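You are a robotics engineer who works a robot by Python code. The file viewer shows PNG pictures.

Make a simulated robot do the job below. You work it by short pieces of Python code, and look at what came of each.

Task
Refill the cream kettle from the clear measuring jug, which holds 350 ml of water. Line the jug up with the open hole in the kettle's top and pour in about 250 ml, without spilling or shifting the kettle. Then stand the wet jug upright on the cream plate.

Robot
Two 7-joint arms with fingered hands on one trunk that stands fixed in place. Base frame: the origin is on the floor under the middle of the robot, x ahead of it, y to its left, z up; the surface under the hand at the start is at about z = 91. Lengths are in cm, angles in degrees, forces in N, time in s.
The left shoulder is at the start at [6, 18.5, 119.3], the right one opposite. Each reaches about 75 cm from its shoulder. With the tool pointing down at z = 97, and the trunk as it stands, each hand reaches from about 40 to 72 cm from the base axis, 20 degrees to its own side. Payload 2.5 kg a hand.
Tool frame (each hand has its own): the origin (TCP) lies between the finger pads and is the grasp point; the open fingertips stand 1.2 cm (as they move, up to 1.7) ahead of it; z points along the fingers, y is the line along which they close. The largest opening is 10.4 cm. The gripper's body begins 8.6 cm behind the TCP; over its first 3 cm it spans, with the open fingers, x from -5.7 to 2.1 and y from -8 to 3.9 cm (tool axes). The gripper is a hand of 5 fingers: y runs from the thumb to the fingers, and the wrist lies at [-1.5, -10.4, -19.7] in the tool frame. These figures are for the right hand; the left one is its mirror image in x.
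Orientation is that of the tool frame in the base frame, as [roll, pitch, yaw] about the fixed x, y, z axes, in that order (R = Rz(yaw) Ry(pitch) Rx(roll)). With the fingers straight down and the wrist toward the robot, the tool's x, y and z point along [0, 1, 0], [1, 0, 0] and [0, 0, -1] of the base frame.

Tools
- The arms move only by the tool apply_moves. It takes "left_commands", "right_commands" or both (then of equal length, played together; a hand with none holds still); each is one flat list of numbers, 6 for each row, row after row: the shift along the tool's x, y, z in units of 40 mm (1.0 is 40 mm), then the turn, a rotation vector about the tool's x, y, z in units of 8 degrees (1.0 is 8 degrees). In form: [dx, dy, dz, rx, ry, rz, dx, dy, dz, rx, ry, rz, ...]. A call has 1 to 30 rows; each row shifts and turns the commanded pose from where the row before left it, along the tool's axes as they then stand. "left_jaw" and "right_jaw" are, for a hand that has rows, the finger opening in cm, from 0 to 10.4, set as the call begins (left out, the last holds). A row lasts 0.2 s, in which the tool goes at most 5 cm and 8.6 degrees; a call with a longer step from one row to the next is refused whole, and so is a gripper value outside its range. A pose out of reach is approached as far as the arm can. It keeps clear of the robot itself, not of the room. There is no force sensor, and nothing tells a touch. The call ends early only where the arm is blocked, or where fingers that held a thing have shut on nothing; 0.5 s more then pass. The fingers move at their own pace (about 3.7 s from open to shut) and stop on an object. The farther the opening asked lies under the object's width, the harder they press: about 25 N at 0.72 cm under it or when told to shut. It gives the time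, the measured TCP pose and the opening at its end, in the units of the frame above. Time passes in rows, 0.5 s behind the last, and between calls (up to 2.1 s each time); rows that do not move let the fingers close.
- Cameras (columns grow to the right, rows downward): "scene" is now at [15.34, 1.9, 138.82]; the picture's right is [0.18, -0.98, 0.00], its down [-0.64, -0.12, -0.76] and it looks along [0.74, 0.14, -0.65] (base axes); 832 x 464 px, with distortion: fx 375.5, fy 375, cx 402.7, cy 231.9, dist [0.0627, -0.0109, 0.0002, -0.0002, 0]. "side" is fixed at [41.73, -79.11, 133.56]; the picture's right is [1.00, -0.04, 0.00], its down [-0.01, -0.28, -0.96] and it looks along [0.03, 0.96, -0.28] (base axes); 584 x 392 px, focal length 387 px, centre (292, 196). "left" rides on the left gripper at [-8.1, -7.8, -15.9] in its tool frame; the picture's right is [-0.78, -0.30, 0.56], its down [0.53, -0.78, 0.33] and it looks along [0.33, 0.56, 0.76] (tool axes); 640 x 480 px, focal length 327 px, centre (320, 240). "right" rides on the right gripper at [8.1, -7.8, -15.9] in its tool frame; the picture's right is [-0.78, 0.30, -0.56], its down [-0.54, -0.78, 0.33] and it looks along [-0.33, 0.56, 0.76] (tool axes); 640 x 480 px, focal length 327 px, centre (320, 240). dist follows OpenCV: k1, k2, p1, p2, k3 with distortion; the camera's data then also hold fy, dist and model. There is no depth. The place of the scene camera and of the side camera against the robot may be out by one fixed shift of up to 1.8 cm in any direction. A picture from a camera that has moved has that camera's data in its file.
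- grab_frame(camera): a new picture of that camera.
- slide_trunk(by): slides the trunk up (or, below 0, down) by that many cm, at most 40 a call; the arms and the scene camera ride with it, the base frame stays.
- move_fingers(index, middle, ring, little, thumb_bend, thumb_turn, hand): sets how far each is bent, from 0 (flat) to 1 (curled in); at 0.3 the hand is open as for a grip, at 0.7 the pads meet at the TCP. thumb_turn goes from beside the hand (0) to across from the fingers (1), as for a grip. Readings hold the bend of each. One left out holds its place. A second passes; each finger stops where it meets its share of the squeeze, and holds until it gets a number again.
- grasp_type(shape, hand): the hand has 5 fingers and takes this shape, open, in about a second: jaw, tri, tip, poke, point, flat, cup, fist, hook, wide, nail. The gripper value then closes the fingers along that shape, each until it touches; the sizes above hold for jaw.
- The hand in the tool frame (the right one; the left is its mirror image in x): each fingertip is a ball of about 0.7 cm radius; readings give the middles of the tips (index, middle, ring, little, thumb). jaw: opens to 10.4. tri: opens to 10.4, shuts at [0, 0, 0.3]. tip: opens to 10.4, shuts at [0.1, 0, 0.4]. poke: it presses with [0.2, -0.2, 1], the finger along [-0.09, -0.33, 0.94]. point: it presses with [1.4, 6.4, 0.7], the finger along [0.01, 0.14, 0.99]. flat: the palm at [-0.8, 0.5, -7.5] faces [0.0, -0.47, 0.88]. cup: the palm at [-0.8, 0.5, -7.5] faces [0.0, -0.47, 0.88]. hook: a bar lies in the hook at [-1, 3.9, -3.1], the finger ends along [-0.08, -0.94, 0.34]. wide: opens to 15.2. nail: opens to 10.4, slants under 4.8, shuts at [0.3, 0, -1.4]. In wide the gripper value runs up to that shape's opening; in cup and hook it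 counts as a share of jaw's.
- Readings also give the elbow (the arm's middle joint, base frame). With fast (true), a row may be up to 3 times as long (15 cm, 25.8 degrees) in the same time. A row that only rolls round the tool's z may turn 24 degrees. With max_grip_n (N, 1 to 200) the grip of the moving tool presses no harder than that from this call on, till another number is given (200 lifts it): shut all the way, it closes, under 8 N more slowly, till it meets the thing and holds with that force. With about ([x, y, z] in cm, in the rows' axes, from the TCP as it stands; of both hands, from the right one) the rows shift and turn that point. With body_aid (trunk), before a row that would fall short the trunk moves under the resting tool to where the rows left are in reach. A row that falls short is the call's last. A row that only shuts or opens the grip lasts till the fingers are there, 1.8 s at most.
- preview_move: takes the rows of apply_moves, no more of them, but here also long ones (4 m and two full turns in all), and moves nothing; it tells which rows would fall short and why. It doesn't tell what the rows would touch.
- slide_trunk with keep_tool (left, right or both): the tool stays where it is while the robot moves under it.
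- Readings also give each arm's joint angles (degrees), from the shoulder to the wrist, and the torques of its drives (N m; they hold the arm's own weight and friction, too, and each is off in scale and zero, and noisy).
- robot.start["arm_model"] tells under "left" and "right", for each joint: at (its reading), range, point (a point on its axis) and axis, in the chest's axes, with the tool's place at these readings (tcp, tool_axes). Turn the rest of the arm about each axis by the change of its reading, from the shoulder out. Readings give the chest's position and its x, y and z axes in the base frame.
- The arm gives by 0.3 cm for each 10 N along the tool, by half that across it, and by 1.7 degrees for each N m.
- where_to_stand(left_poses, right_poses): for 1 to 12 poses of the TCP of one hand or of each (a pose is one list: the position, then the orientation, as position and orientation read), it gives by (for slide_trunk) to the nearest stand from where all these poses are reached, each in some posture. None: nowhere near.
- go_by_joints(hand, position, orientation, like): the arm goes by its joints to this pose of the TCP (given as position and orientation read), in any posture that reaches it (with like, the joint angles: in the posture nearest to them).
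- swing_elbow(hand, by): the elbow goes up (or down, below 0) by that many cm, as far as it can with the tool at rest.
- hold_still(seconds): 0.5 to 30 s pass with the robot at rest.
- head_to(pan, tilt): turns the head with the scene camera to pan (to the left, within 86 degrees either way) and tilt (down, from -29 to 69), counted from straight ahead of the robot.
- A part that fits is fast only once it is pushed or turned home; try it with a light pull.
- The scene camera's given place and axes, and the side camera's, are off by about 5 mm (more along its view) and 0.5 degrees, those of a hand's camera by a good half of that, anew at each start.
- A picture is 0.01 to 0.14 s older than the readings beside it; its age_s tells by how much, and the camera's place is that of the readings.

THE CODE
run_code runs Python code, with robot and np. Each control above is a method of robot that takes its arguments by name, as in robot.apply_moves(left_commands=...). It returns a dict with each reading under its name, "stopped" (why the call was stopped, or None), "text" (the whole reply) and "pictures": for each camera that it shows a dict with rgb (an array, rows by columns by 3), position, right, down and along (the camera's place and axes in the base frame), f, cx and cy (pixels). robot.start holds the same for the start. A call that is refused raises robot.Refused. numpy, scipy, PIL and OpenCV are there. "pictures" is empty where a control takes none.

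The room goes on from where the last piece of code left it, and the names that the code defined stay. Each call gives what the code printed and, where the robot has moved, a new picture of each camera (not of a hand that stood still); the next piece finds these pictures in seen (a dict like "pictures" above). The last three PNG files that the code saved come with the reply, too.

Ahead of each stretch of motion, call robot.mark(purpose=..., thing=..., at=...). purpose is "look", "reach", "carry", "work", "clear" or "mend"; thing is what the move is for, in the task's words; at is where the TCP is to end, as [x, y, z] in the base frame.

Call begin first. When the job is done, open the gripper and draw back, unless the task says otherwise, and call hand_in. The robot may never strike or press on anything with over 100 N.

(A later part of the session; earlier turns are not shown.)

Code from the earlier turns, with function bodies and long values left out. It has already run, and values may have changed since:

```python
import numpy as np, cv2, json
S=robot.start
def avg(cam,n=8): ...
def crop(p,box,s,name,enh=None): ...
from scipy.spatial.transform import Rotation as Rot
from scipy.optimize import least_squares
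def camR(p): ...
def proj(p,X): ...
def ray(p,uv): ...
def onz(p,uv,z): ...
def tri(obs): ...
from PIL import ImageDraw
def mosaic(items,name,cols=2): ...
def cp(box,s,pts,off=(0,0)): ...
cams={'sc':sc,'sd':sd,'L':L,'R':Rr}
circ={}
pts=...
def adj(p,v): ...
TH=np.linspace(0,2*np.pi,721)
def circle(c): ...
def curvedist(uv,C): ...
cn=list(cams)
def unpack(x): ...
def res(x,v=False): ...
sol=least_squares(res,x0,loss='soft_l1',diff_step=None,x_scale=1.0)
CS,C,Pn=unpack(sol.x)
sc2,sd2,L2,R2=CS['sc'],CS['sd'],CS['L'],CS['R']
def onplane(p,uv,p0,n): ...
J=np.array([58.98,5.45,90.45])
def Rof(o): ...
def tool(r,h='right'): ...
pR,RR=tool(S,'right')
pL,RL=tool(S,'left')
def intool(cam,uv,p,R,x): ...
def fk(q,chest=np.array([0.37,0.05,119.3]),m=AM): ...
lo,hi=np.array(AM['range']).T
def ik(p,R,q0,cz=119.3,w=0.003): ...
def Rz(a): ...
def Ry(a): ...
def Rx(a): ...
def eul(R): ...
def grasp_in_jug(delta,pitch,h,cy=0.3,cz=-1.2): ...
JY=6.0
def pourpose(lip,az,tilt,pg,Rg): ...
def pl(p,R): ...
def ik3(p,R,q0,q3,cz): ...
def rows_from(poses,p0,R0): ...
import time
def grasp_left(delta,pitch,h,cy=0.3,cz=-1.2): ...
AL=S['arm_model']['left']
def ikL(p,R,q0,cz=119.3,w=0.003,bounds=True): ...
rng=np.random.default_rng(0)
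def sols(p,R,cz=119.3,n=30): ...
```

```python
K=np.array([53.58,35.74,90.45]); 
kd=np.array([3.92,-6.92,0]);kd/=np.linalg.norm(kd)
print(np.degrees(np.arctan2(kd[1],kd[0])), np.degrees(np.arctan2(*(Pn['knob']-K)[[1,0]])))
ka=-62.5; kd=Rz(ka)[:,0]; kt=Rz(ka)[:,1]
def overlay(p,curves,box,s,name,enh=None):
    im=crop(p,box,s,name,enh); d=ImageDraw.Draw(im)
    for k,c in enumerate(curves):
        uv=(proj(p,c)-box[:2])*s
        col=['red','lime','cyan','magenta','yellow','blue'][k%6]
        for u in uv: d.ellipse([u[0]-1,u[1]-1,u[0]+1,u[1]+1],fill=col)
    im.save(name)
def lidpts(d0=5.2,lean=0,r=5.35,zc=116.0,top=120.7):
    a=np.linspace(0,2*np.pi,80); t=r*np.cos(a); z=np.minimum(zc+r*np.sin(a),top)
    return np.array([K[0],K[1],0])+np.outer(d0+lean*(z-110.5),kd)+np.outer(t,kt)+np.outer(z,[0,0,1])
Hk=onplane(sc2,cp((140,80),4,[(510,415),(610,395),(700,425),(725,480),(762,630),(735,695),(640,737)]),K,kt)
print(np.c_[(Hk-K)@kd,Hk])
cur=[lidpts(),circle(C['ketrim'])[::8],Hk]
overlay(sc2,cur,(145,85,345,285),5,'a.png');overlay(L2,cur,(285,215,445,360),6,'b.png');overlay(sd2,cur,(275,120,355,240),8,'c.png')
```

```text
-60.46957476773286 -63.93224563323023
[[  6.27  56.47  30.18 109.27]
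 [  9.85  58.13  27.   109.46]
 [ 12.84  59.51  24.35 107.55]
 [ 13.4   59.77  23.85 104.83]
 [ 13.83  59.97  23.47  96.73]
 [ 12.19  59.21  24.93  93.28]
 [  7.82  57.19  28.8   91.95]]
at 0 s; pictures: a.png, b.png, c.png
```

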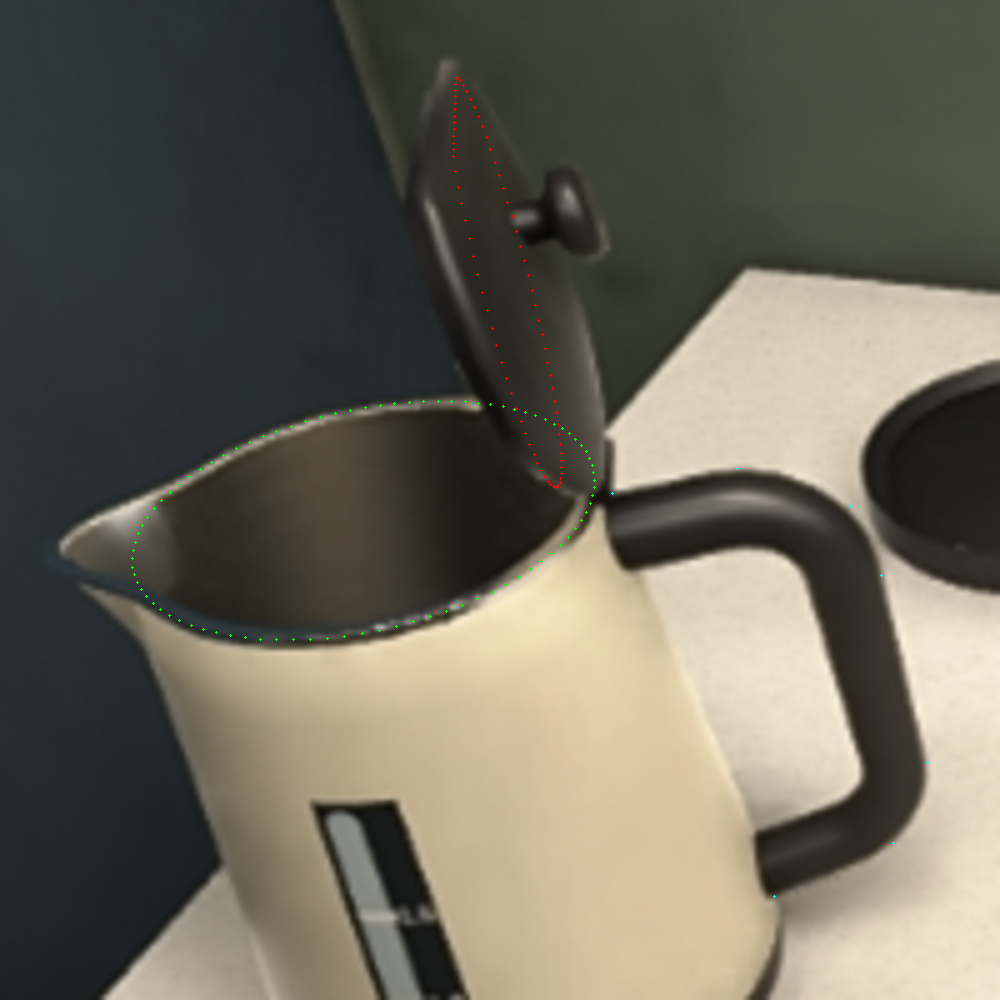

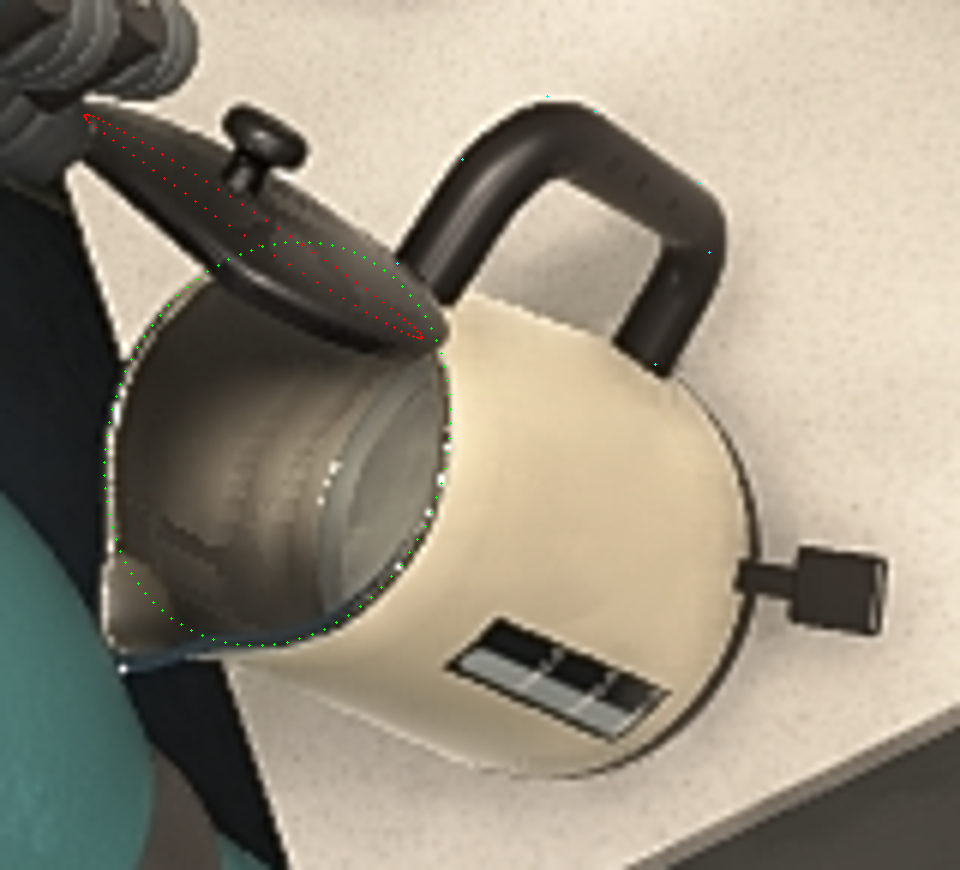

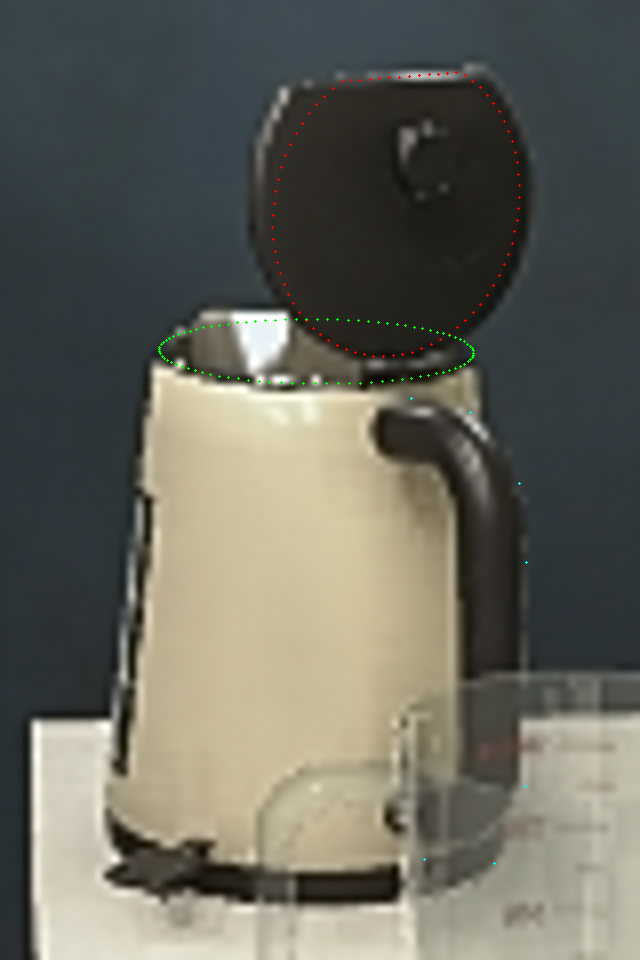

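```python
ka=-63.5; kd=Rz(ka)[:,0]; kt=Rz(ka)[:,1]
lid=lidpts(5.8,-0.17,6.15,116.5,120.8)
overlay(sc2,[lid],(145,85,345,285),3,'a.png');overlay(L2,[lid],(285,215,445,360),4,'b.png')
from scipy.spatial import cKDTree
lidall=np.vstack([lidpts(5.8+dd,-0.17,r,116.5,120.8) for r in (6.15,5,3.5,2) for dd in (0,0.8)])
body=np.vstack([circle([K[0],K[1],z,7.9-(z-90.5)/19.6*1.75])[::8] for z in np.r_[np.arange(90.5,110,1.),110.2]]+[np.linspace([49.66,42.66,110.2],[K[0]+6*np.cos(a),K[1]+6*np.sin(a),110.2],6) for a in np.radians([85,150])])
hand_k=np.vstack([np.linspace(Hk[i],Hk[i+1],8)+kt*s for i in range(len(Hk)-1) for s in(-1.1,0,1.1)])
sw=np.array([[46.3,25.5,92.8],[45,26.5,92.8],[47.5,24.5,92.8],[47.5,27.5,93]])
OB={'lid':cKDTree(lidall),'body':cKDTree(body),'khandle':cKDTree(hand_k),'switch':cKDTree(sw)}
def caps(a,b,r,n=6): return np.c_[np.linspace(a,b,n),np.full(n,r)]
def handmodel(wide=False,left=False):
    out=[]
    if wide: F=[(2.8,-8.3),(7.4,-5.2),(8.4,-2.7),(8.3,-1.3)];T=[(-3,-10.4),(-5.5,-6),(-8.3,-1.3)]
    else: F=[(2.8,-8.3),(6.6,-4.1),(6.9,-1.2),(6.4,0.3)];T=[(-3,-10.4),(-4.7,-5.4),(-6.6,0)]
    for x0,x1 in((1.3,.6),(-1,-1.1),(-3,-2.8),(-4.8,-4.3)):
        xx=np.linspace(x0,x1,4)
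        for i in range(3): out.append(caps([xx[i],*F[i]],[xx[i+1],*F[i+1]],[1.1,.95,.85][i]))
        out.append(caps([x0*.9,*F[0]],[x0*.7-.5,-3,-11],1.6))
    out+= [caps([0,*T[0]],[0,*T[1]],1.5),caps([0,*T[1]],[0,*T[2]],.9)]
    out+= [caps([-1.5,-6.3,-14.3],[-1.5,-10.4,-19.7],5.0),[[8.1,-7.8,-15.9,3.0]]]
    M=np.vstack(out)
    if left: M[:,0]*=-1
    return M
def jugmodel():
    a=np.linspace(-np.pi,np.pi,48,endpoint=False);out=[]
    for z in np.linspace(0,14.4,12):
        r=4.88+1.08*z/14.4+1.4*np.clip((z-7)/7.4,0,1)**2*np.exp(-(a/.38)**2)
        out.append(np.c_[r*np.cos(a),r*np.sin(a),np.full(48,z)])
    return np.vstack(out)
JM=jugmodel()
def clear(p,R,M):
    W=p+M[:,:3]@R.T; return {k:round(float((t.query(W)[0]-(M[:,3] if M.shape[1]>3 else 0)).min()),1) for k,t in OB.items()}
pg,Rg=grasp_in_jug(14,8,9,0.4,-0.6)
for az,lip in ((0,[50.4,35.7,114.5]),(0,[50.4,36.7,114.5]),(7,[50.4,35.7,114.5])):
  for t in (52,62,72):
    p,R=pourpose(lip,az,t,pg,Rg); o,Rj=pourpose(lip,az,t,np.zeros(3),np.eye(3))
    print('R',az,lip,t,clear(p,R,handmodel()),clear(o,Rj,JM))
pgl,Rgl=grasp_left(-15,12,8.5,0.3,-1.0)
for az,lip in ((15,[50.2,36.3,114.5]),(22,[50.2,36,114.5])):
  for t in (52,62,72):
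    p,R=pourpose(lip,az,t,pgl,Rgl); o,Rj=pourpose(lip,az,t,np.zeros(3),np.eye(3))
    print('L',az,lip,t,clear(p,R,handmodel(left=True)),clear(o,Rj,JM))
```

```text
R 0 [50.4, 35.7, 114.5] 52 {'lid': 2.8, 'body': 1.3, 'khandle': 8.9, 'switch': 16.5} {'lid': 2.9, 'body': 3.2, 'khandle': 9.0, 'switch': 18.5}
R 0 [50.4, 35.7, 114.5] 62 {'lid': 2.5, 'body': 2.0, 'khandle': 9.3, 'switch': 18.0} {'lid': 2.4, 'body': 3.9, 'khandle': 9.0, 'switch': 20.8}
R 0 [50.4, 35.7, 114.5] 72 {'lid': 2.1, 'body': 2.7, 'khandle': 9.6, 'switch': 19.5} {'lid': 1.8, 'body': 4.5, 'khandle': 9.0, 'switch': 22.8}
R 0 [50.4, 36.7, 114.5] 52 {'lid': 3.0, 'body': 1.2, 'khandle': 9.2, 'switch': 16.9} {'lid': 3.5, 'body': 3.2, 'khandle': 9.6, 'switch': 18.9}
R 0 [50.4, 36.7, 114.5] 62 {'lid': 2.7, 'body': 2.0, 'khandle': 9.6, 'switch': 18.3} {'lid': 3.0, 'body': 3.9, 'khandle': 9.6, 'switch': 21.2}
R 0 [50.4, 36.7, 114.5] 72 {'lid': 2.3, 'body': 2.6, 'khandle': 9.9, 'switch': 19.8} {'lid': 2.4, 'body': 4.5, 'khandle': 9.5, 'switch': 23.1}
R 7 [50.4, 35.7, 114.5] 52 {'lid': 1.9, 'body': 1.2, 'khandle': 8.4, 'switch': 16.1} {'lid': 2.2, 'body': 3.2, 'khandle': 8.9, 'switch': 17.8}
R 7 [50.4, 35.7, 114.5] 62 {'lid': 1.6, 'body': 2.0, 'khandle': 8.9, 'switch': 17.6} {'lid': 1.7, 'body': 3.9, 'khandle': 8.9, 'switch': 20.1}
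R 7 [50.4, 35.7, 114.5] 72 {'lid': 1.3, 'body': 2.7, 'khandle': 9.2, 'switch': 19.1} {'lid': 1.2, 'body': 4.5, 'khandle': 8.9, 'switch': 22.3}
L 15 [50.2, 36.3, 114.5] 52 {'lid': 8.0, 'body': 1.9, 'khandle': 11.0, 'switch': 18.1} {'lid': 2.0, 'body': 3.2, 'khandle': 9.2, 'switch': 17.3}
L 15 [50.2, 36.3, 114.5] 62 {'lid': 8.0, 'body': 2.8, 'khandle': 11.5, 'switch': 19.6} {'lid': 1.5, 'body': 3.9, 'khandle': 9.2, 'switch': 19.7}
L 15 [50.2, 36.3, 114.5] 72 {'lid': 7.9, 'body': 3.6, 'khandle': 12.0, 'switch': 21.2} {'lid': 1.0, 'body': 4.5, 'khandle': 9.2, 'switch': 21.9}
L 22 [50.2, 36, 114.5] 52 {'lid': 7.3, 'body': 1.9, 'khandle': 10.5, 'switch': 17.5} {'lid': 1.1, 'body': 3.2, 'khandle': 8.9, 'switch': 16.6}
L 22 [50.2, 36, 114.5] 62 {'lid': 7.2, 'body': 2.7, 'khandle': 11.0, 'switch': 19.0} {'lid': 0.8, 'body': 3.9, 'khandle': 8.9, 'switch': 19.0}
L 22 [50.2, 36, 114.5] 72 {'lid': 7.1, 'body': 3.5, 'khandle': 11.5, 'switch': 20.6} {'lid': 0.3, 'body': 4.5, 'khandle': 8.9, 'switch': 21.4}
at 0 s; pictures: a.png, b.png
```

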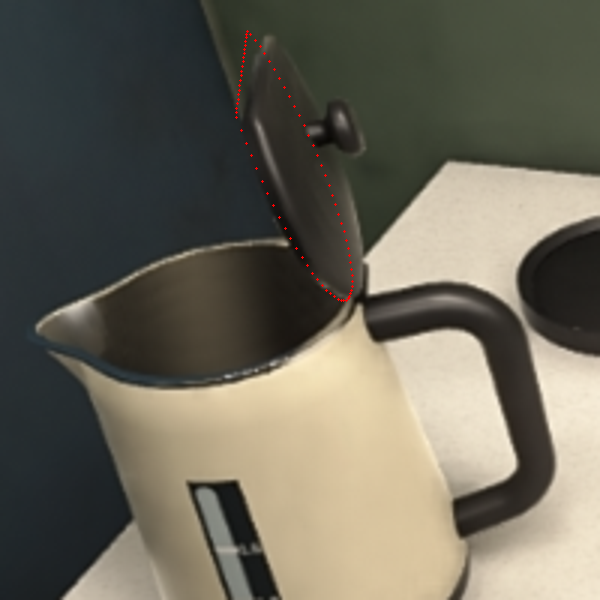

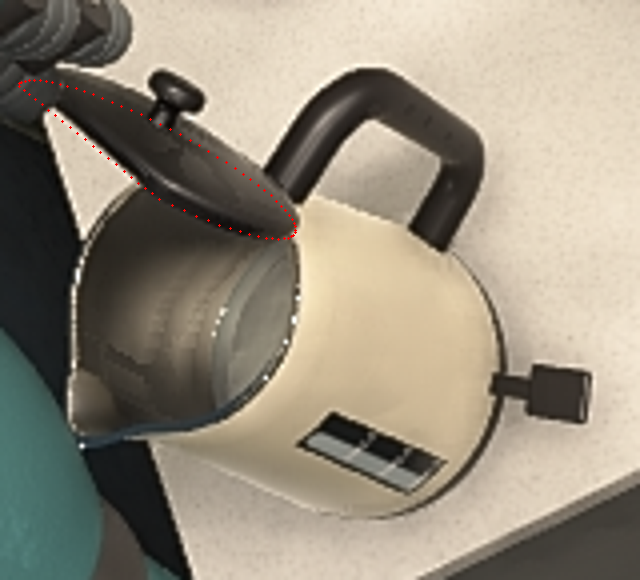

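```python
def okr(poses,p0=None,R0=None):
    r=robot.preview_move(right_commands=rows_from(poses,pR if p0 is None else p0,RR if R0 is None else R0)); return r['text'].startswith('every'),r['text'].split('\n')[0]
def margin(pg,Rg,az,dz,tl=(55,66,75),x=50.4):
    a,b=-2,5
    for i in range(5):
        m=(a+b)/2
        if okr([pourpose([x,35.7+m,114.3-dz],az,t,pg,Rg) for t in tl])[0]: a=m
        else: b=m
    return round(a,1)
t0=time.time()
for delta,pitch,h,cz in((14,8,9.3,-0.6),(14,8,9.3,-1.3),(14,11,8.5,-1.0),(8,8,9.3,-1.0)):
    pg,Rg=grasp_in_jug(delta,pitch,h,0.4,cz)
    print(delta,pitch,h,cz,[(az,[margin(pg,Rg,az,dz) for dz in (3,6,9)]) for az in (-5,0,5)])
print(time.time()-t0)
pg,Rg=grasp_in_jug(14,8,9.3,0.4,-0.8)
for dz in (4,6,8,10,12):
    print(dz,okr([(J+Rz(JY)@pg+[-4,-10,dz+3],Rz(JY-10)@Rg),(J+Rz(JY)@pg+[0,0,dz],Rz(JY)@Rg)]))
```

```text
14 8 9.3 -0.6 [(-5, [1.1, 1.3, 1.1]), (0, [1.1, 1.1, 1.1]), (5, [0.4, 0.6, 0.4])]
14 8 9.3 -1.3 [(-5, [0.4, 0.6, 0.4]), (0, [0.4, 0.6, 0.4]), (5, [-0.0, -0.0, -0.0])]
14 11 8.5 -1.0 [(-5, [0.6, 0.6, 0.6]), (0, [0.4, 0.6, 0.4]), (5, [-0.2, -0.0, -0.0])]
8 8 9.3 -1.0 [(-5, [0.2, 0.4, 0.4]), (0, [-0.0, 0.4, 0.4]), (5, [-0.2, -0.0, -0.0])]
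161.94513535499573
4 (False, 'right hand would fall short: row 2 (row 2: joint 7 at its end (1 is at the shoulder); short by 2.0 cm and 2.0 degrees; another posture of the arm reaches the last pose; with body_aid the robot looks for a place from which the rows are in reach)')
6 (False, 'right hand would fall short: row 2 (row 2: joint 7 at its end (1 is at the shoulder); short by 0.6 cm and 1.0 degrees; another posture of the arm reaches the last pose; with body_aid the robot looks for a place from which the rows are in reach)')
8 (True, 'every row is in reach')
10 (True, 'every row is in reach')
12 (True, 'every row is in reach')
at 0 s; pictures: scene, side
```

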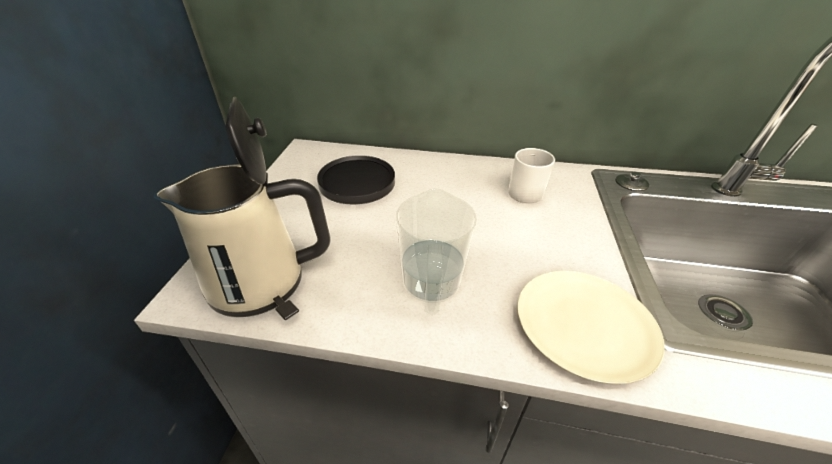

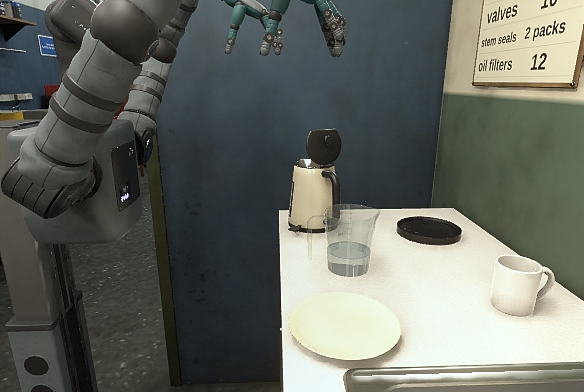

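```python
pg,Rg=grasp_in_jug(15,8,9.2,0.4,-0.8)
pG,RG=J+Rz(JY)@pg,Rz(JY)@Rg
robot.mark(purpose='reach',thing='clear measuring jug',at=[round(float(v),1) for v in pG])
r=robot.grasp_type(shape='wide',hand='right'); print(r['text'])
```

```text
t: 0.9
left_position: [36.73, 21.61, 141.4]
left_orientation: [-180.0, 0.1, 90.0]
left_grip_width: 10.35
left_shape: jaw
left_bend: [0.3, 0.3, 0.3, 0.3, 0.3, 0.97]
left_fingertips: [[-0.6, 5.82, 0.25], [1.12, 5.9, 0.41], [2.76, 5.97, 0.04], [4.37, 5.69, -1.88], [0.01, -5.98, 0.18]]
left_joint angles: [-11.1, 146.4, 61.4, 63.8, 121.8, -102.5, 25.1]
left_joint torques: [4.72, 2.56, 2.51, -2.39, -0.32, 0.68, 0.03]
left_elbow: [11.21, 31.93, 142.03]
right_position: [46.4, -9.53, 139.18]
right_orientation: [-180.0, 0.1, 90.0]
right_grip_width: 14.8
right_shape: wide
right_bend: [0.15, 0.17, 0.16, 0.03, 0.0, 1.0]
right_fingertips: [[0.64, 8.16, -1.3], [-1.09, 8.11, -1.12], [-2.8, 8.02, -1.38], [-4.48, 7.49, -3.42], [0.07, -8.27, -1.42]]
right_joint angles: [142.4, 13.3, -87.0, 45.0, -83.9, 105.2, -147.1]
right_joint torques: [8.33, 0.21, 1.96, -0.75, -0.43, -0.7, 0.02]
right_elbow: [22.38, -22.92, 140.58]
trunk travel left (down, up): [-74.8, 10.2]
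chest position: [0.37, 0.05, 119.3]
chest axes: [[1.0, 0.0, -0.003], [0.0, 1.0, -0.0007], [0.003, 0.0007, 1.0]]
head pan, tilt: [10.3, 40.7]
at 1 s; pictures: scene, right, side
```

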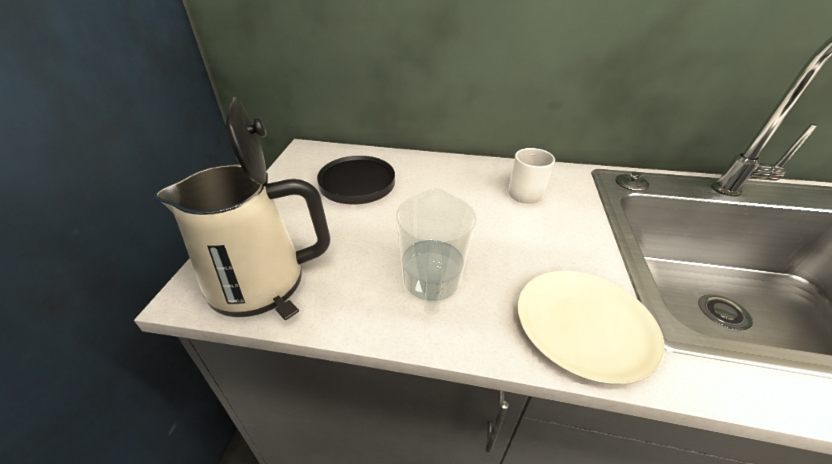

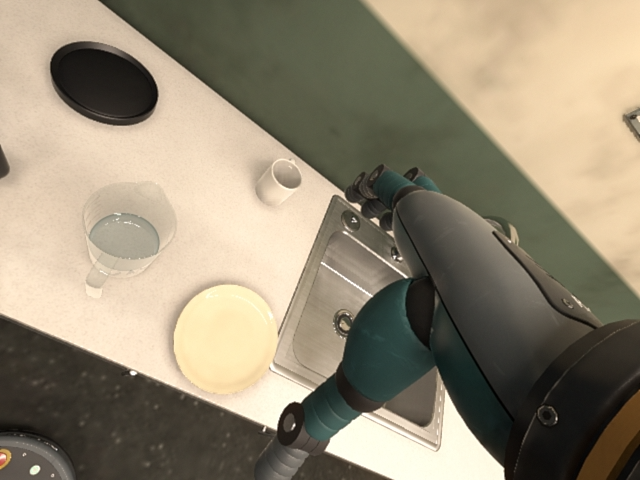

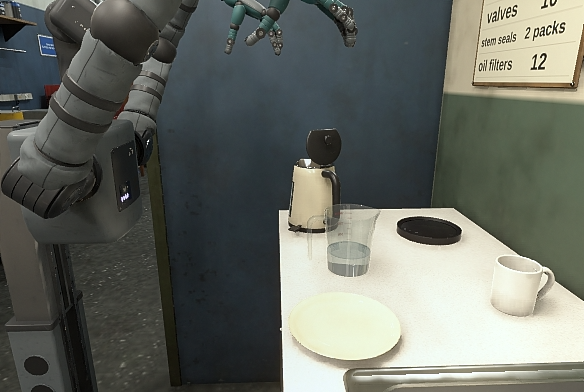

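```python
def fix(p,c):
    v=sol.x[6*cn.index(c):6*cn.index(c)+6].copy()
    if c in('sc','sd'):
        v[:3]+=sol.x[24:27]; return adj(p,v)
    M=camR(p).T@camR(cams[c]); return adj(p,np.r_[M@v[:3],M@v[3:]])
s1=fix(avg('side'),'sd')
gr=[pR+np.array([[0,y,z] for y in range(-10,11,2) for z in range(-10,3,2)])@RR.T, pR+np.c_[np.zeros(60),0.4+5.57*np.cos(TH[:720:12]),-0.8+5.57*np.sin(TH[:720:12])]@RR.T]
overlay(s1,gr,(235,0,365,70),8,'a.png')
```

```text
at 1 s; pictures: a.png
```

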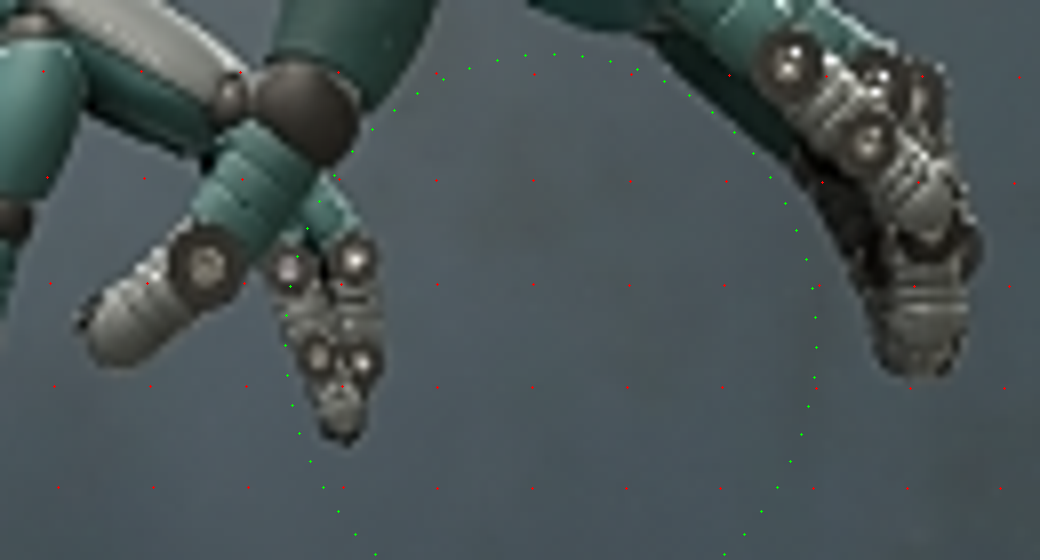

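```python
from scipy.spatial.transform import Slerp
def ease(n,a=0.25):
    t=np.linspace(0,1,1001); v=np.minimum(1,np.minimum(t,1-t)/a+0.02); s=np.cumsum(v); s=(s-s[0])/(s[-1]-s[0])
    return np.interp(np.linspace(0,1,n+1)[1:],t,s)
def line(p0,R0,p1,R1,n,a=0.25):
    sl=Slerp([0,1],Rot.from_matrix([R0,R1])); return [(p0+(p1-p0)*s,sl(min(s,1)).as_matrix()) for s in ease(n,a)]
def brief(r,h='right'):
    print('stopped',r['stopped'],'t',r['t'])
    for k in ('position','orientation','grip_width','bend','fingertips','joint angles','joint torques','elbow'): print(' ',k,r[h+'_'+k])
    print('  chest',r['chest position'])
def steps(rows): a=np.array(rows).reshape(-1,6); return len(a),(np.linalg.norm(a[:,:3],axis=1)*4).max().round(2),(np.linalg.norm(a[:,3:],axis=1)*8).max().round(2)
pg,Rg=grasp_in_jug(14,8,9.2,0.7,-0.8)
pG,RG=J+Rz(JY)@pg,Rz(JY)@Rg
pPre,RPre=pG+[0,-7,2.0],Rz(-7)@RG
p0,R0=tool(r)
path=line(p0,R0,pPre+[0,0,9],RPre,15)
rows=rows_from(path,p0,R0); print(steps(rows),pG,pPre)
ok=okr(path+line(pPre+[0,0,9],RPre,pG+[0,0,9],RG,6),p0,R0); print(ok)
if ok[0]:
    r=robot.apply_moves(right_commands=rows,right_jaw=15.2); brief(r)
```

```text
(15, np.float64(2.81), np.float64(7.28)) [58.05  5.96 99.54] [ 58.05  -1.04 101.54]
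(True, 'every row is in reach')
stopped None t 4.9
  position [57.92, -1.13, 110.59]
  orientation [179.5, -81.9, 103.5]
  grip_width 15.21
  bend [0.14, 0.16, 0.13, 0.0, 0.0, 1.0]
  fingertips [[0.55, 8.22, -1.35], [-1.09, 8.37, -1.39], [-2.75, 8.36, -1.74], [-4.66, 7.68, -3.75], [0.12, -8.38, -1.41]]
  joint angles [63.8, 32.0, -55.4, 64.2, -45.2, 44.1, -168.4]
  joint torques [11.57, 1.09, 3.94, 2.72, 0.58, -0.44, -0.09]
  elbow [27.91, -31.56, 109.72]
  chest [0.52, 0.01, 119.31]
at 5 s; pictures: scene, right, side
```

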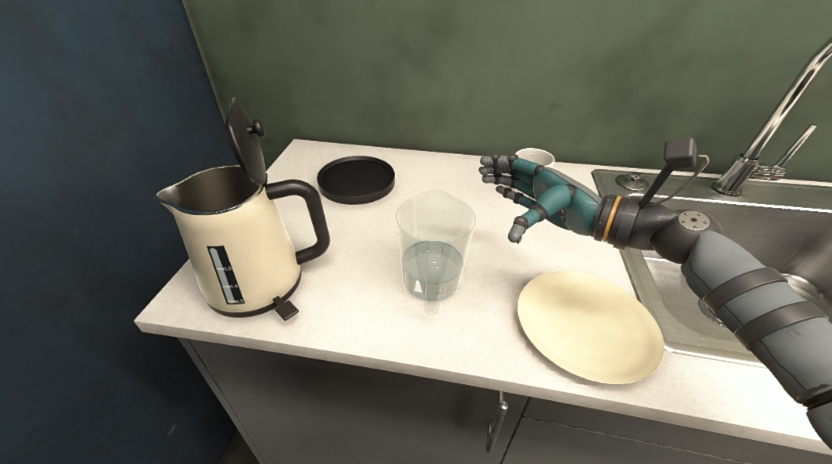

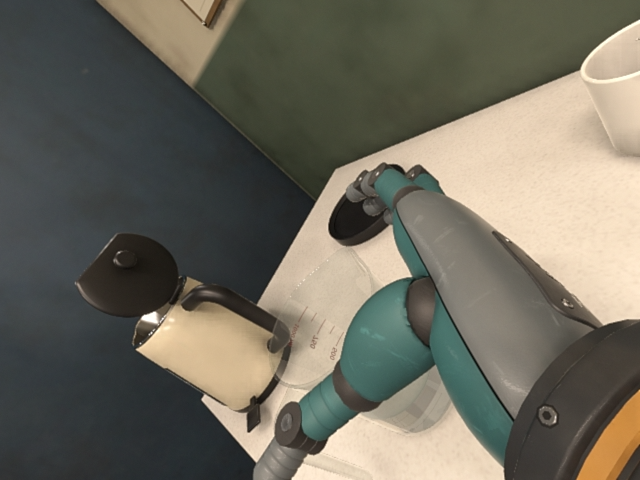

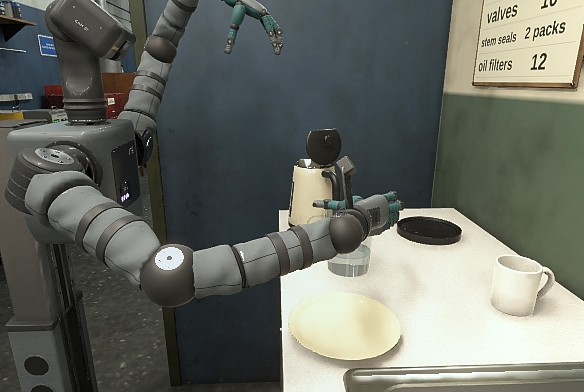

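```python
P1={c:avg(c,4) for c in ('scene','side','right')}; r1=r
p,R=tool(r); tips=p+np.array(r['right_fingertips'])@R.T
def jugcurves(o,Rj):
    a=np.linspace(-np.pi,np.pi,90); rim=np.c_[(5.96+1.4*np.exp(-(a/.38)**2))*np.cos(a),(5.96+1.4*np.exp(-(a/.38)**2))*np.sin(a),np.full(90,14.42)]
    bot=np.c_[4.9*np.cos(a),4.9*np.sin(a),np.full(90,0.28)]
    hp=np.array([[-6,13.9],[-8.35,13.9],[-9.5,13.3],[-10.15,11.9],[-10.0,7.9],[-9.75,2.75]])
    hd=np.vstack([np.linspace([hp[i,0],s,hp[i,1]],[hp[i+1,0],s,hp[i+1,1]],6) for i in range(5) for s in(-1,1)])
    return [o+c@Rj.T for c in (rim,bot,hd)]
cur=jugcurves(J,Rz(JY))+[tips,circle(C['ketrim'])[::8],circle(C['ketbot'])[::8],circle(C['mug'])[::8],circle(C['traytop'])[::8],np.array([Pn['cornerBL'],Pn['cornerFL'],Pn['knob']]),lid]
overlay(fix(P1['right'],'R'),cur,(60,140,480,480),2.6,'a.png')
overlay(fix(P1['scene'],'sc'),cur,(380,130,600,330),4.5,'b.png')
overlay(fix(P1['side'],'sd'),cur,(290,150,420,290),6,'c.png')
```

```text
at 5 s; pictures: a.png, b.png, c.png
```

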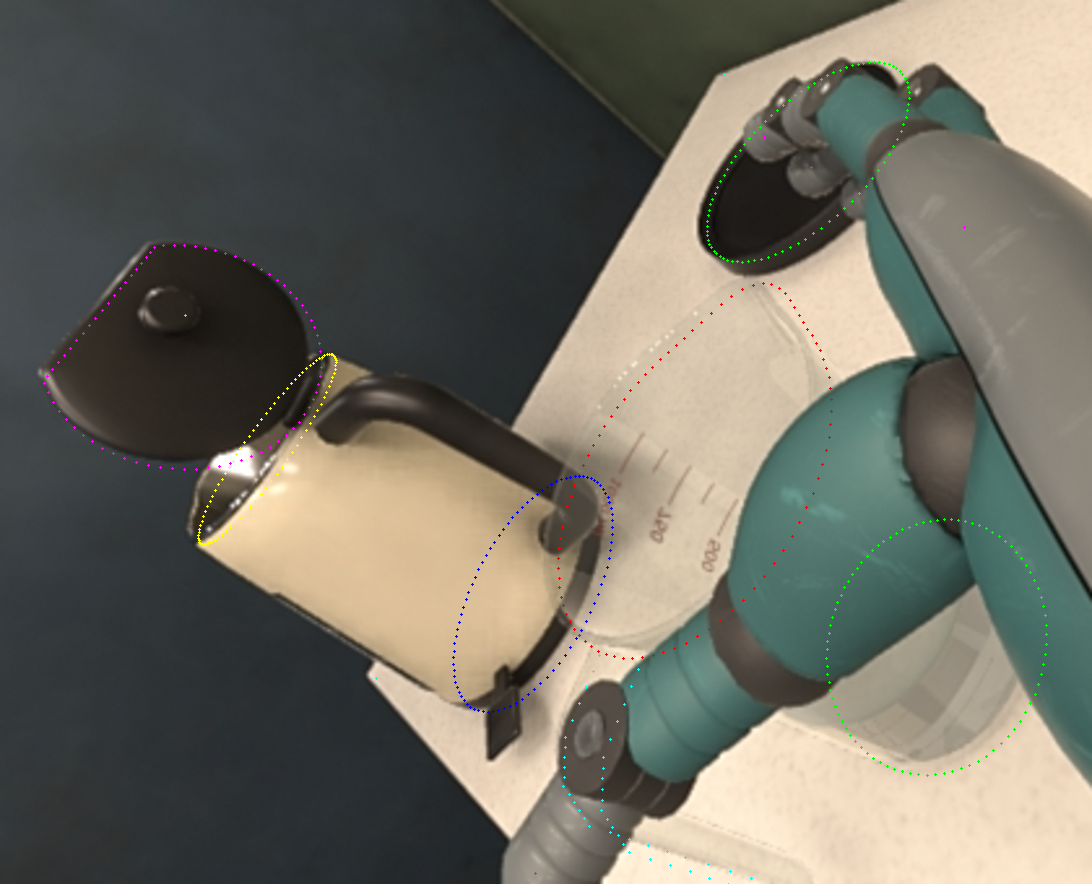

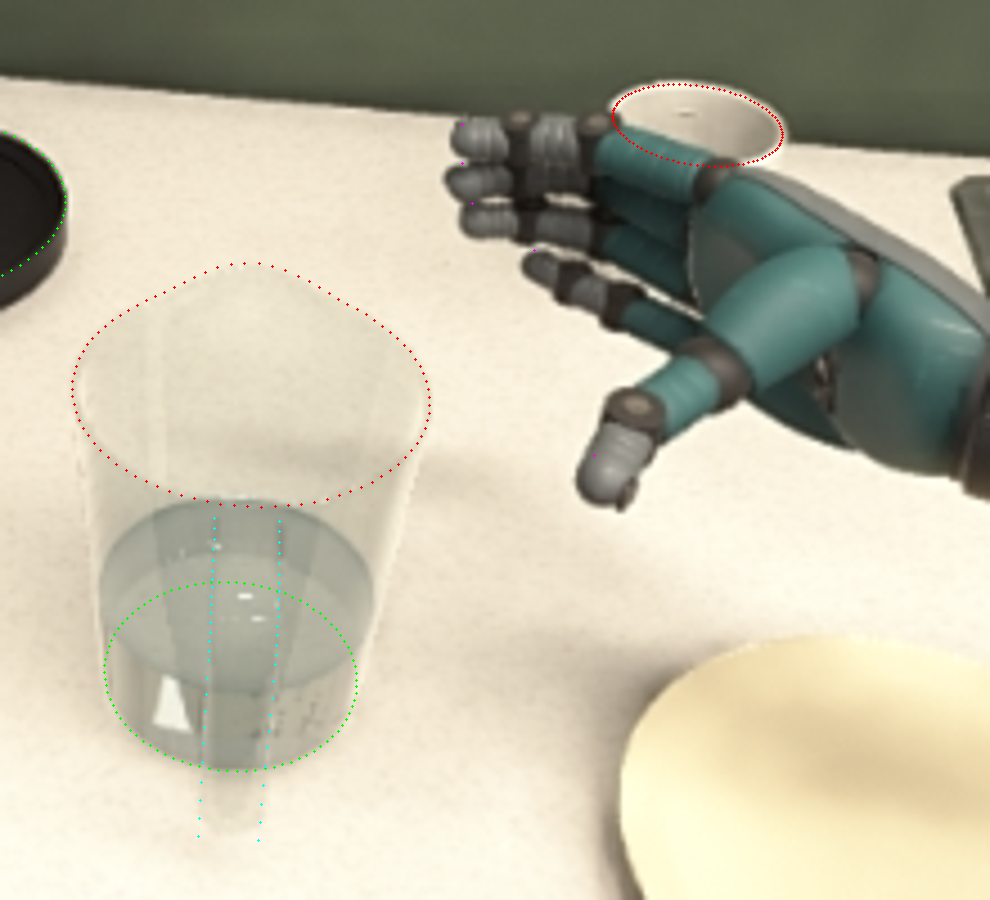

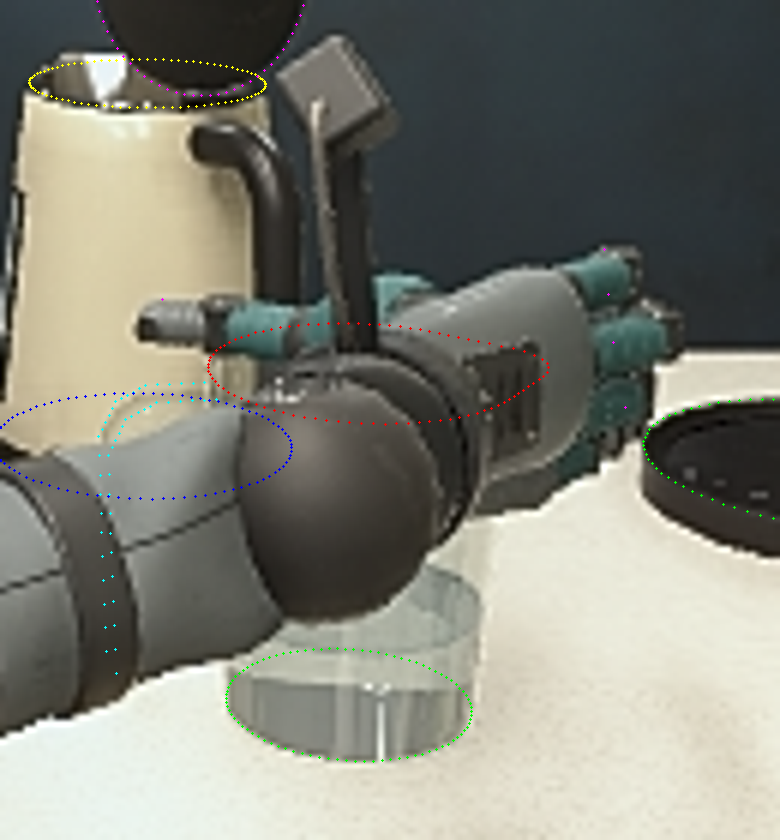

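```python
bx=(60,140)
circ['jugrim'][1]['R1']=cp(bx,2.6,[(547,545),(600,407),(575,632),(620,645)])
circ['jugbot'][1]['R1']=cp(bx,2.6,[(910,762),(990,735),(1035,660)])
circ['traytop'][1]['R1']=cp(bx,2.6,[(699,220),(720,165),(870,62)])
circ['traybot'][1]['R1']=cp(bx,2.6,[(755,275),(820,250)])
circ['ketbot'][1]['R1']=cp(bx,2.6,[(545,665),(600,550)])
pts['cornerBL'][1]['R1']=cp(bx,2.6,[(717,75)]); pts['cornerFL'][1]['R1']=cp(bx,2.6,[(365,676)]); pts['knob'][1]['R1']=cp(bx,2.6,[(170,310)])
for k in('lidc1','lidc2'): pts[k][1].pop('L',None)
tipobs=[('sc',tips[0],cp((380,130),4.5,[(472,137)])),('sc',tips[1],cp((380,130),4.5,[(465,181)])),('sc',tips[2],cp((380,130),4.5,[(477,220)])),('sc',tips[3],cp((380,130),4.5,[(538,266)])),('sc',tips[4],cp((380,130),4.5,[(603,479)])),('sd',tips[4],cp((290,150),6,[(160,322)]))]
tl=pL+np.array(S['left_fingertips'])@RL.T; tr=pR+np.array(S['right_fingertips'])@RR.T
tipobs+=[('sd',tr[4],cp((215,0),7,[(350,360)])),('sd',tl[4],cp((215,0),7,[(92,356)]))]
_un=unpack
def unpack(x):
    cs,C,Pn=_un(x); v=x[18:24]; M=camR(P1['right']).T@camR(cams['R']); cs['R1']=adj(P1['right'],np.r_[M@v[:3],M@v[3:]]+x[-6:]); return cs,C,Pn
def res2(x,v=False):
    r=list(res(x,v)); cs,C,Pn=unpack(x)
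    for c,X,uv in tipobs:
        e=(proj(cs[c],X)-uv).ravel(); r+=list(e/1.2)
        if v: print('tip',c,e)
    r+=list(x[-6:]/[.15,.15,.15,.2,.2,.2]); r.append((Pn['cornerBL'][2]-91)/0.3)
    return np.array(r)
sol=least_squares(res2,np.r_[sol.x,np.zeros(6)],loss='soft_l1')
import io,contextlib
f=io.StringIO()
with contextlib.redirect_stdout(f): res2(sol.x,True)
print('\n'.join(l for l in f.getvalue().split('\n') if 'R1' in l or 'tip' in l))
CS,C,Pn=unpack(sol.x)
print(sol.x[:24].reshape(4,6),sol.x[24:27],sol.x[-6:])
for k in C: print(k,C[k])
for k in Pn: print(k,Pn[k])
sc2,sd2,L2,R2=CS['sc'],CS['sd'],CS['L'],CS['R']
print('spout',tri([(sc2,(370+390/6,170+110/6)),(sd2,(295+86,195+16)),(L2,(430+190/8,130+170/8)),(R2,(70+605/7,170+95/7)),(CS['R1'],cp(bx,2.6,[(755,280)])[0])]))
print('handle end',tri([(sd2,(295+15.3,195+65.5)),(L2,(430+790/8,130+895/8)),(R2,(70+165/7,170+890/7))]))
```

```text
traytop R1 [-0.01  0.2  -0.55]
traybot R1 [ 0.01 -0.1 ]
jugrim R1 [ 0.02  0.17  0.05 -0.02]
jugbot R1 [-0.58  0.23  0.52]
ketbot R1 [ 0.02 -0.1 ]
cornerBL R1 [-0.08 -0.21]
cornerFL R1 [0.3  0.36]
knob R1 [ 0.16 -0.09]
tip sc [-1.25  0.4 ]
tip sc [ 0.35 -0.66]
tip sc [-0.06 -0.59]
tip sc [ 0.03 -0.27]
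tip sc [-0.78 -1.04]
tip sd [-0.57 -0.92]
tip sd [-0.1   0.62]
tip sd [-0.44  0.23]
[[-0.59 -0.13  0.62  0.13 -0.12  0.1 ]
 [ 0.53  0.34 -0.2  -0.04 -0.01 -0.29]
 [ 0.16 -0.12 -0.22  0.09  0.02  0.03]
 [ 0.08  0.31  0.17  0.03 -0.24  0.17]] [-0.05  0.6   0.95] [-0.19  0.15 -0.07 -0.21 -0.05 -0.02]
plate [ 53.97 -18.39  92.93   9.94]
mug [ 88.77 -12.05 100.44   3.76]
traytop [86.81 26.74 93.2   8.97]
traybot [86.8  26.73 91.25  8.96]
water [59.1   5.55 95.99  5.07]
jugrim [ 59.05   5.53 105.55   5.91]
jugbot [59.18  5.5  91.4   4.87]
ketrim [ 53.59  35.53 110.54   5.88]
ketbot [53.64 35.52 91.33  7.75]
cornerBL [104.78  49.83  91.17]
cornerFL [42.88 49.74 91.18]
ketspout [ 49.7   42.35 110.76]
knob [ 56.74  28.94 118.55]
switch [46.43 25.43 93.22]
lidc1 [ 51.77  29.67 121.21]
lidc2 [ 59.23  32.98 121.14]
spout (array([ 66.36,   6.32, 105.28]), [[1.3, 0.8], [-0.2, 0.1], [-1.0, 0.7], [0.5, -0.1], [-1.1, -1.1]])
handle end (array([49.74,  4.52, 93.77]), [[-0.7, 0.3], [-0.2, -0.7], [-0.2, -0.5]])
at 5 s; pictures: none, as the robot has not moved
```

```python
J=np.array([59.1,5.53,91.1]); JY=6.1
sh=np.array([0.02,-0.21,0.63]); K=np.array([53.6,35.53,91.1])
lid=lid+sh; lidall=lidall+sh; body=body+sh; hand_k=hand_k+sh; sw=sw+sh
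OB={'lid':cKDTree(lidall),'body':cKDTree(body),'khandle':cKDTree(hand_k),'switch':cKDTree(sw)}
pg,Rg=grasp_in_jug(14,7,9.0,0.7,-0.8)
pG,RG=J+Rz(JY)@pg,Rz(JY)@Rg
robot.mark(purpose='reach',thing='clear measuring jug',at=[round(float(v),1) for v in pG])
r=robot.slide_trunk(by=-9.0); brief(r)
P2={c:avg(c,4) for c in ('scene','side','right')}
p,R=tool(r); tips=p+np.array(r['right_fingertips'])@R.T
cur=jugcurves(J,Rz(JY))+[tips,circle(C['ketrim'])[::8],circle(C['water'])[::8],lid]
overlay(fix(P2['right'],'R'),cur,(0,100,480,480),2.3,'a.png')
overlay(fix(P2['scene'],'sc'),cur,(380,100,600,300),4.5,'b.png')
```

```text
stopped None t 6.6
  position [57.78, -1.23, 101.64]
  orientation [179.5, -81.9, 103.5]
  grip_width 15.21
  bend [0.14, 0.16, 0.13, 0.0, 0.0, 1.0]
  fingertips [[0.55, 8.22, -1.35], [-1.09, 8.37, -1.39], [-2.75, 8.36, -1.74], [-4.66, 7.68, -3.75], [0.12, -8.38, -1.41]]
  joint angles [64.3, 32.5, -56.6, 64.6, -44.1, 43.5, -168.6]
  joint torques [11.34, 0.46, 4.47, 2.24, 0.64, -0.37, -0.18]
  elbow [27.65, -31.38, 100.35]
  chest [0.45, 0.03, 110.24]
at 7 s; pictures: scene, right, left, side, a.png, b.png
```

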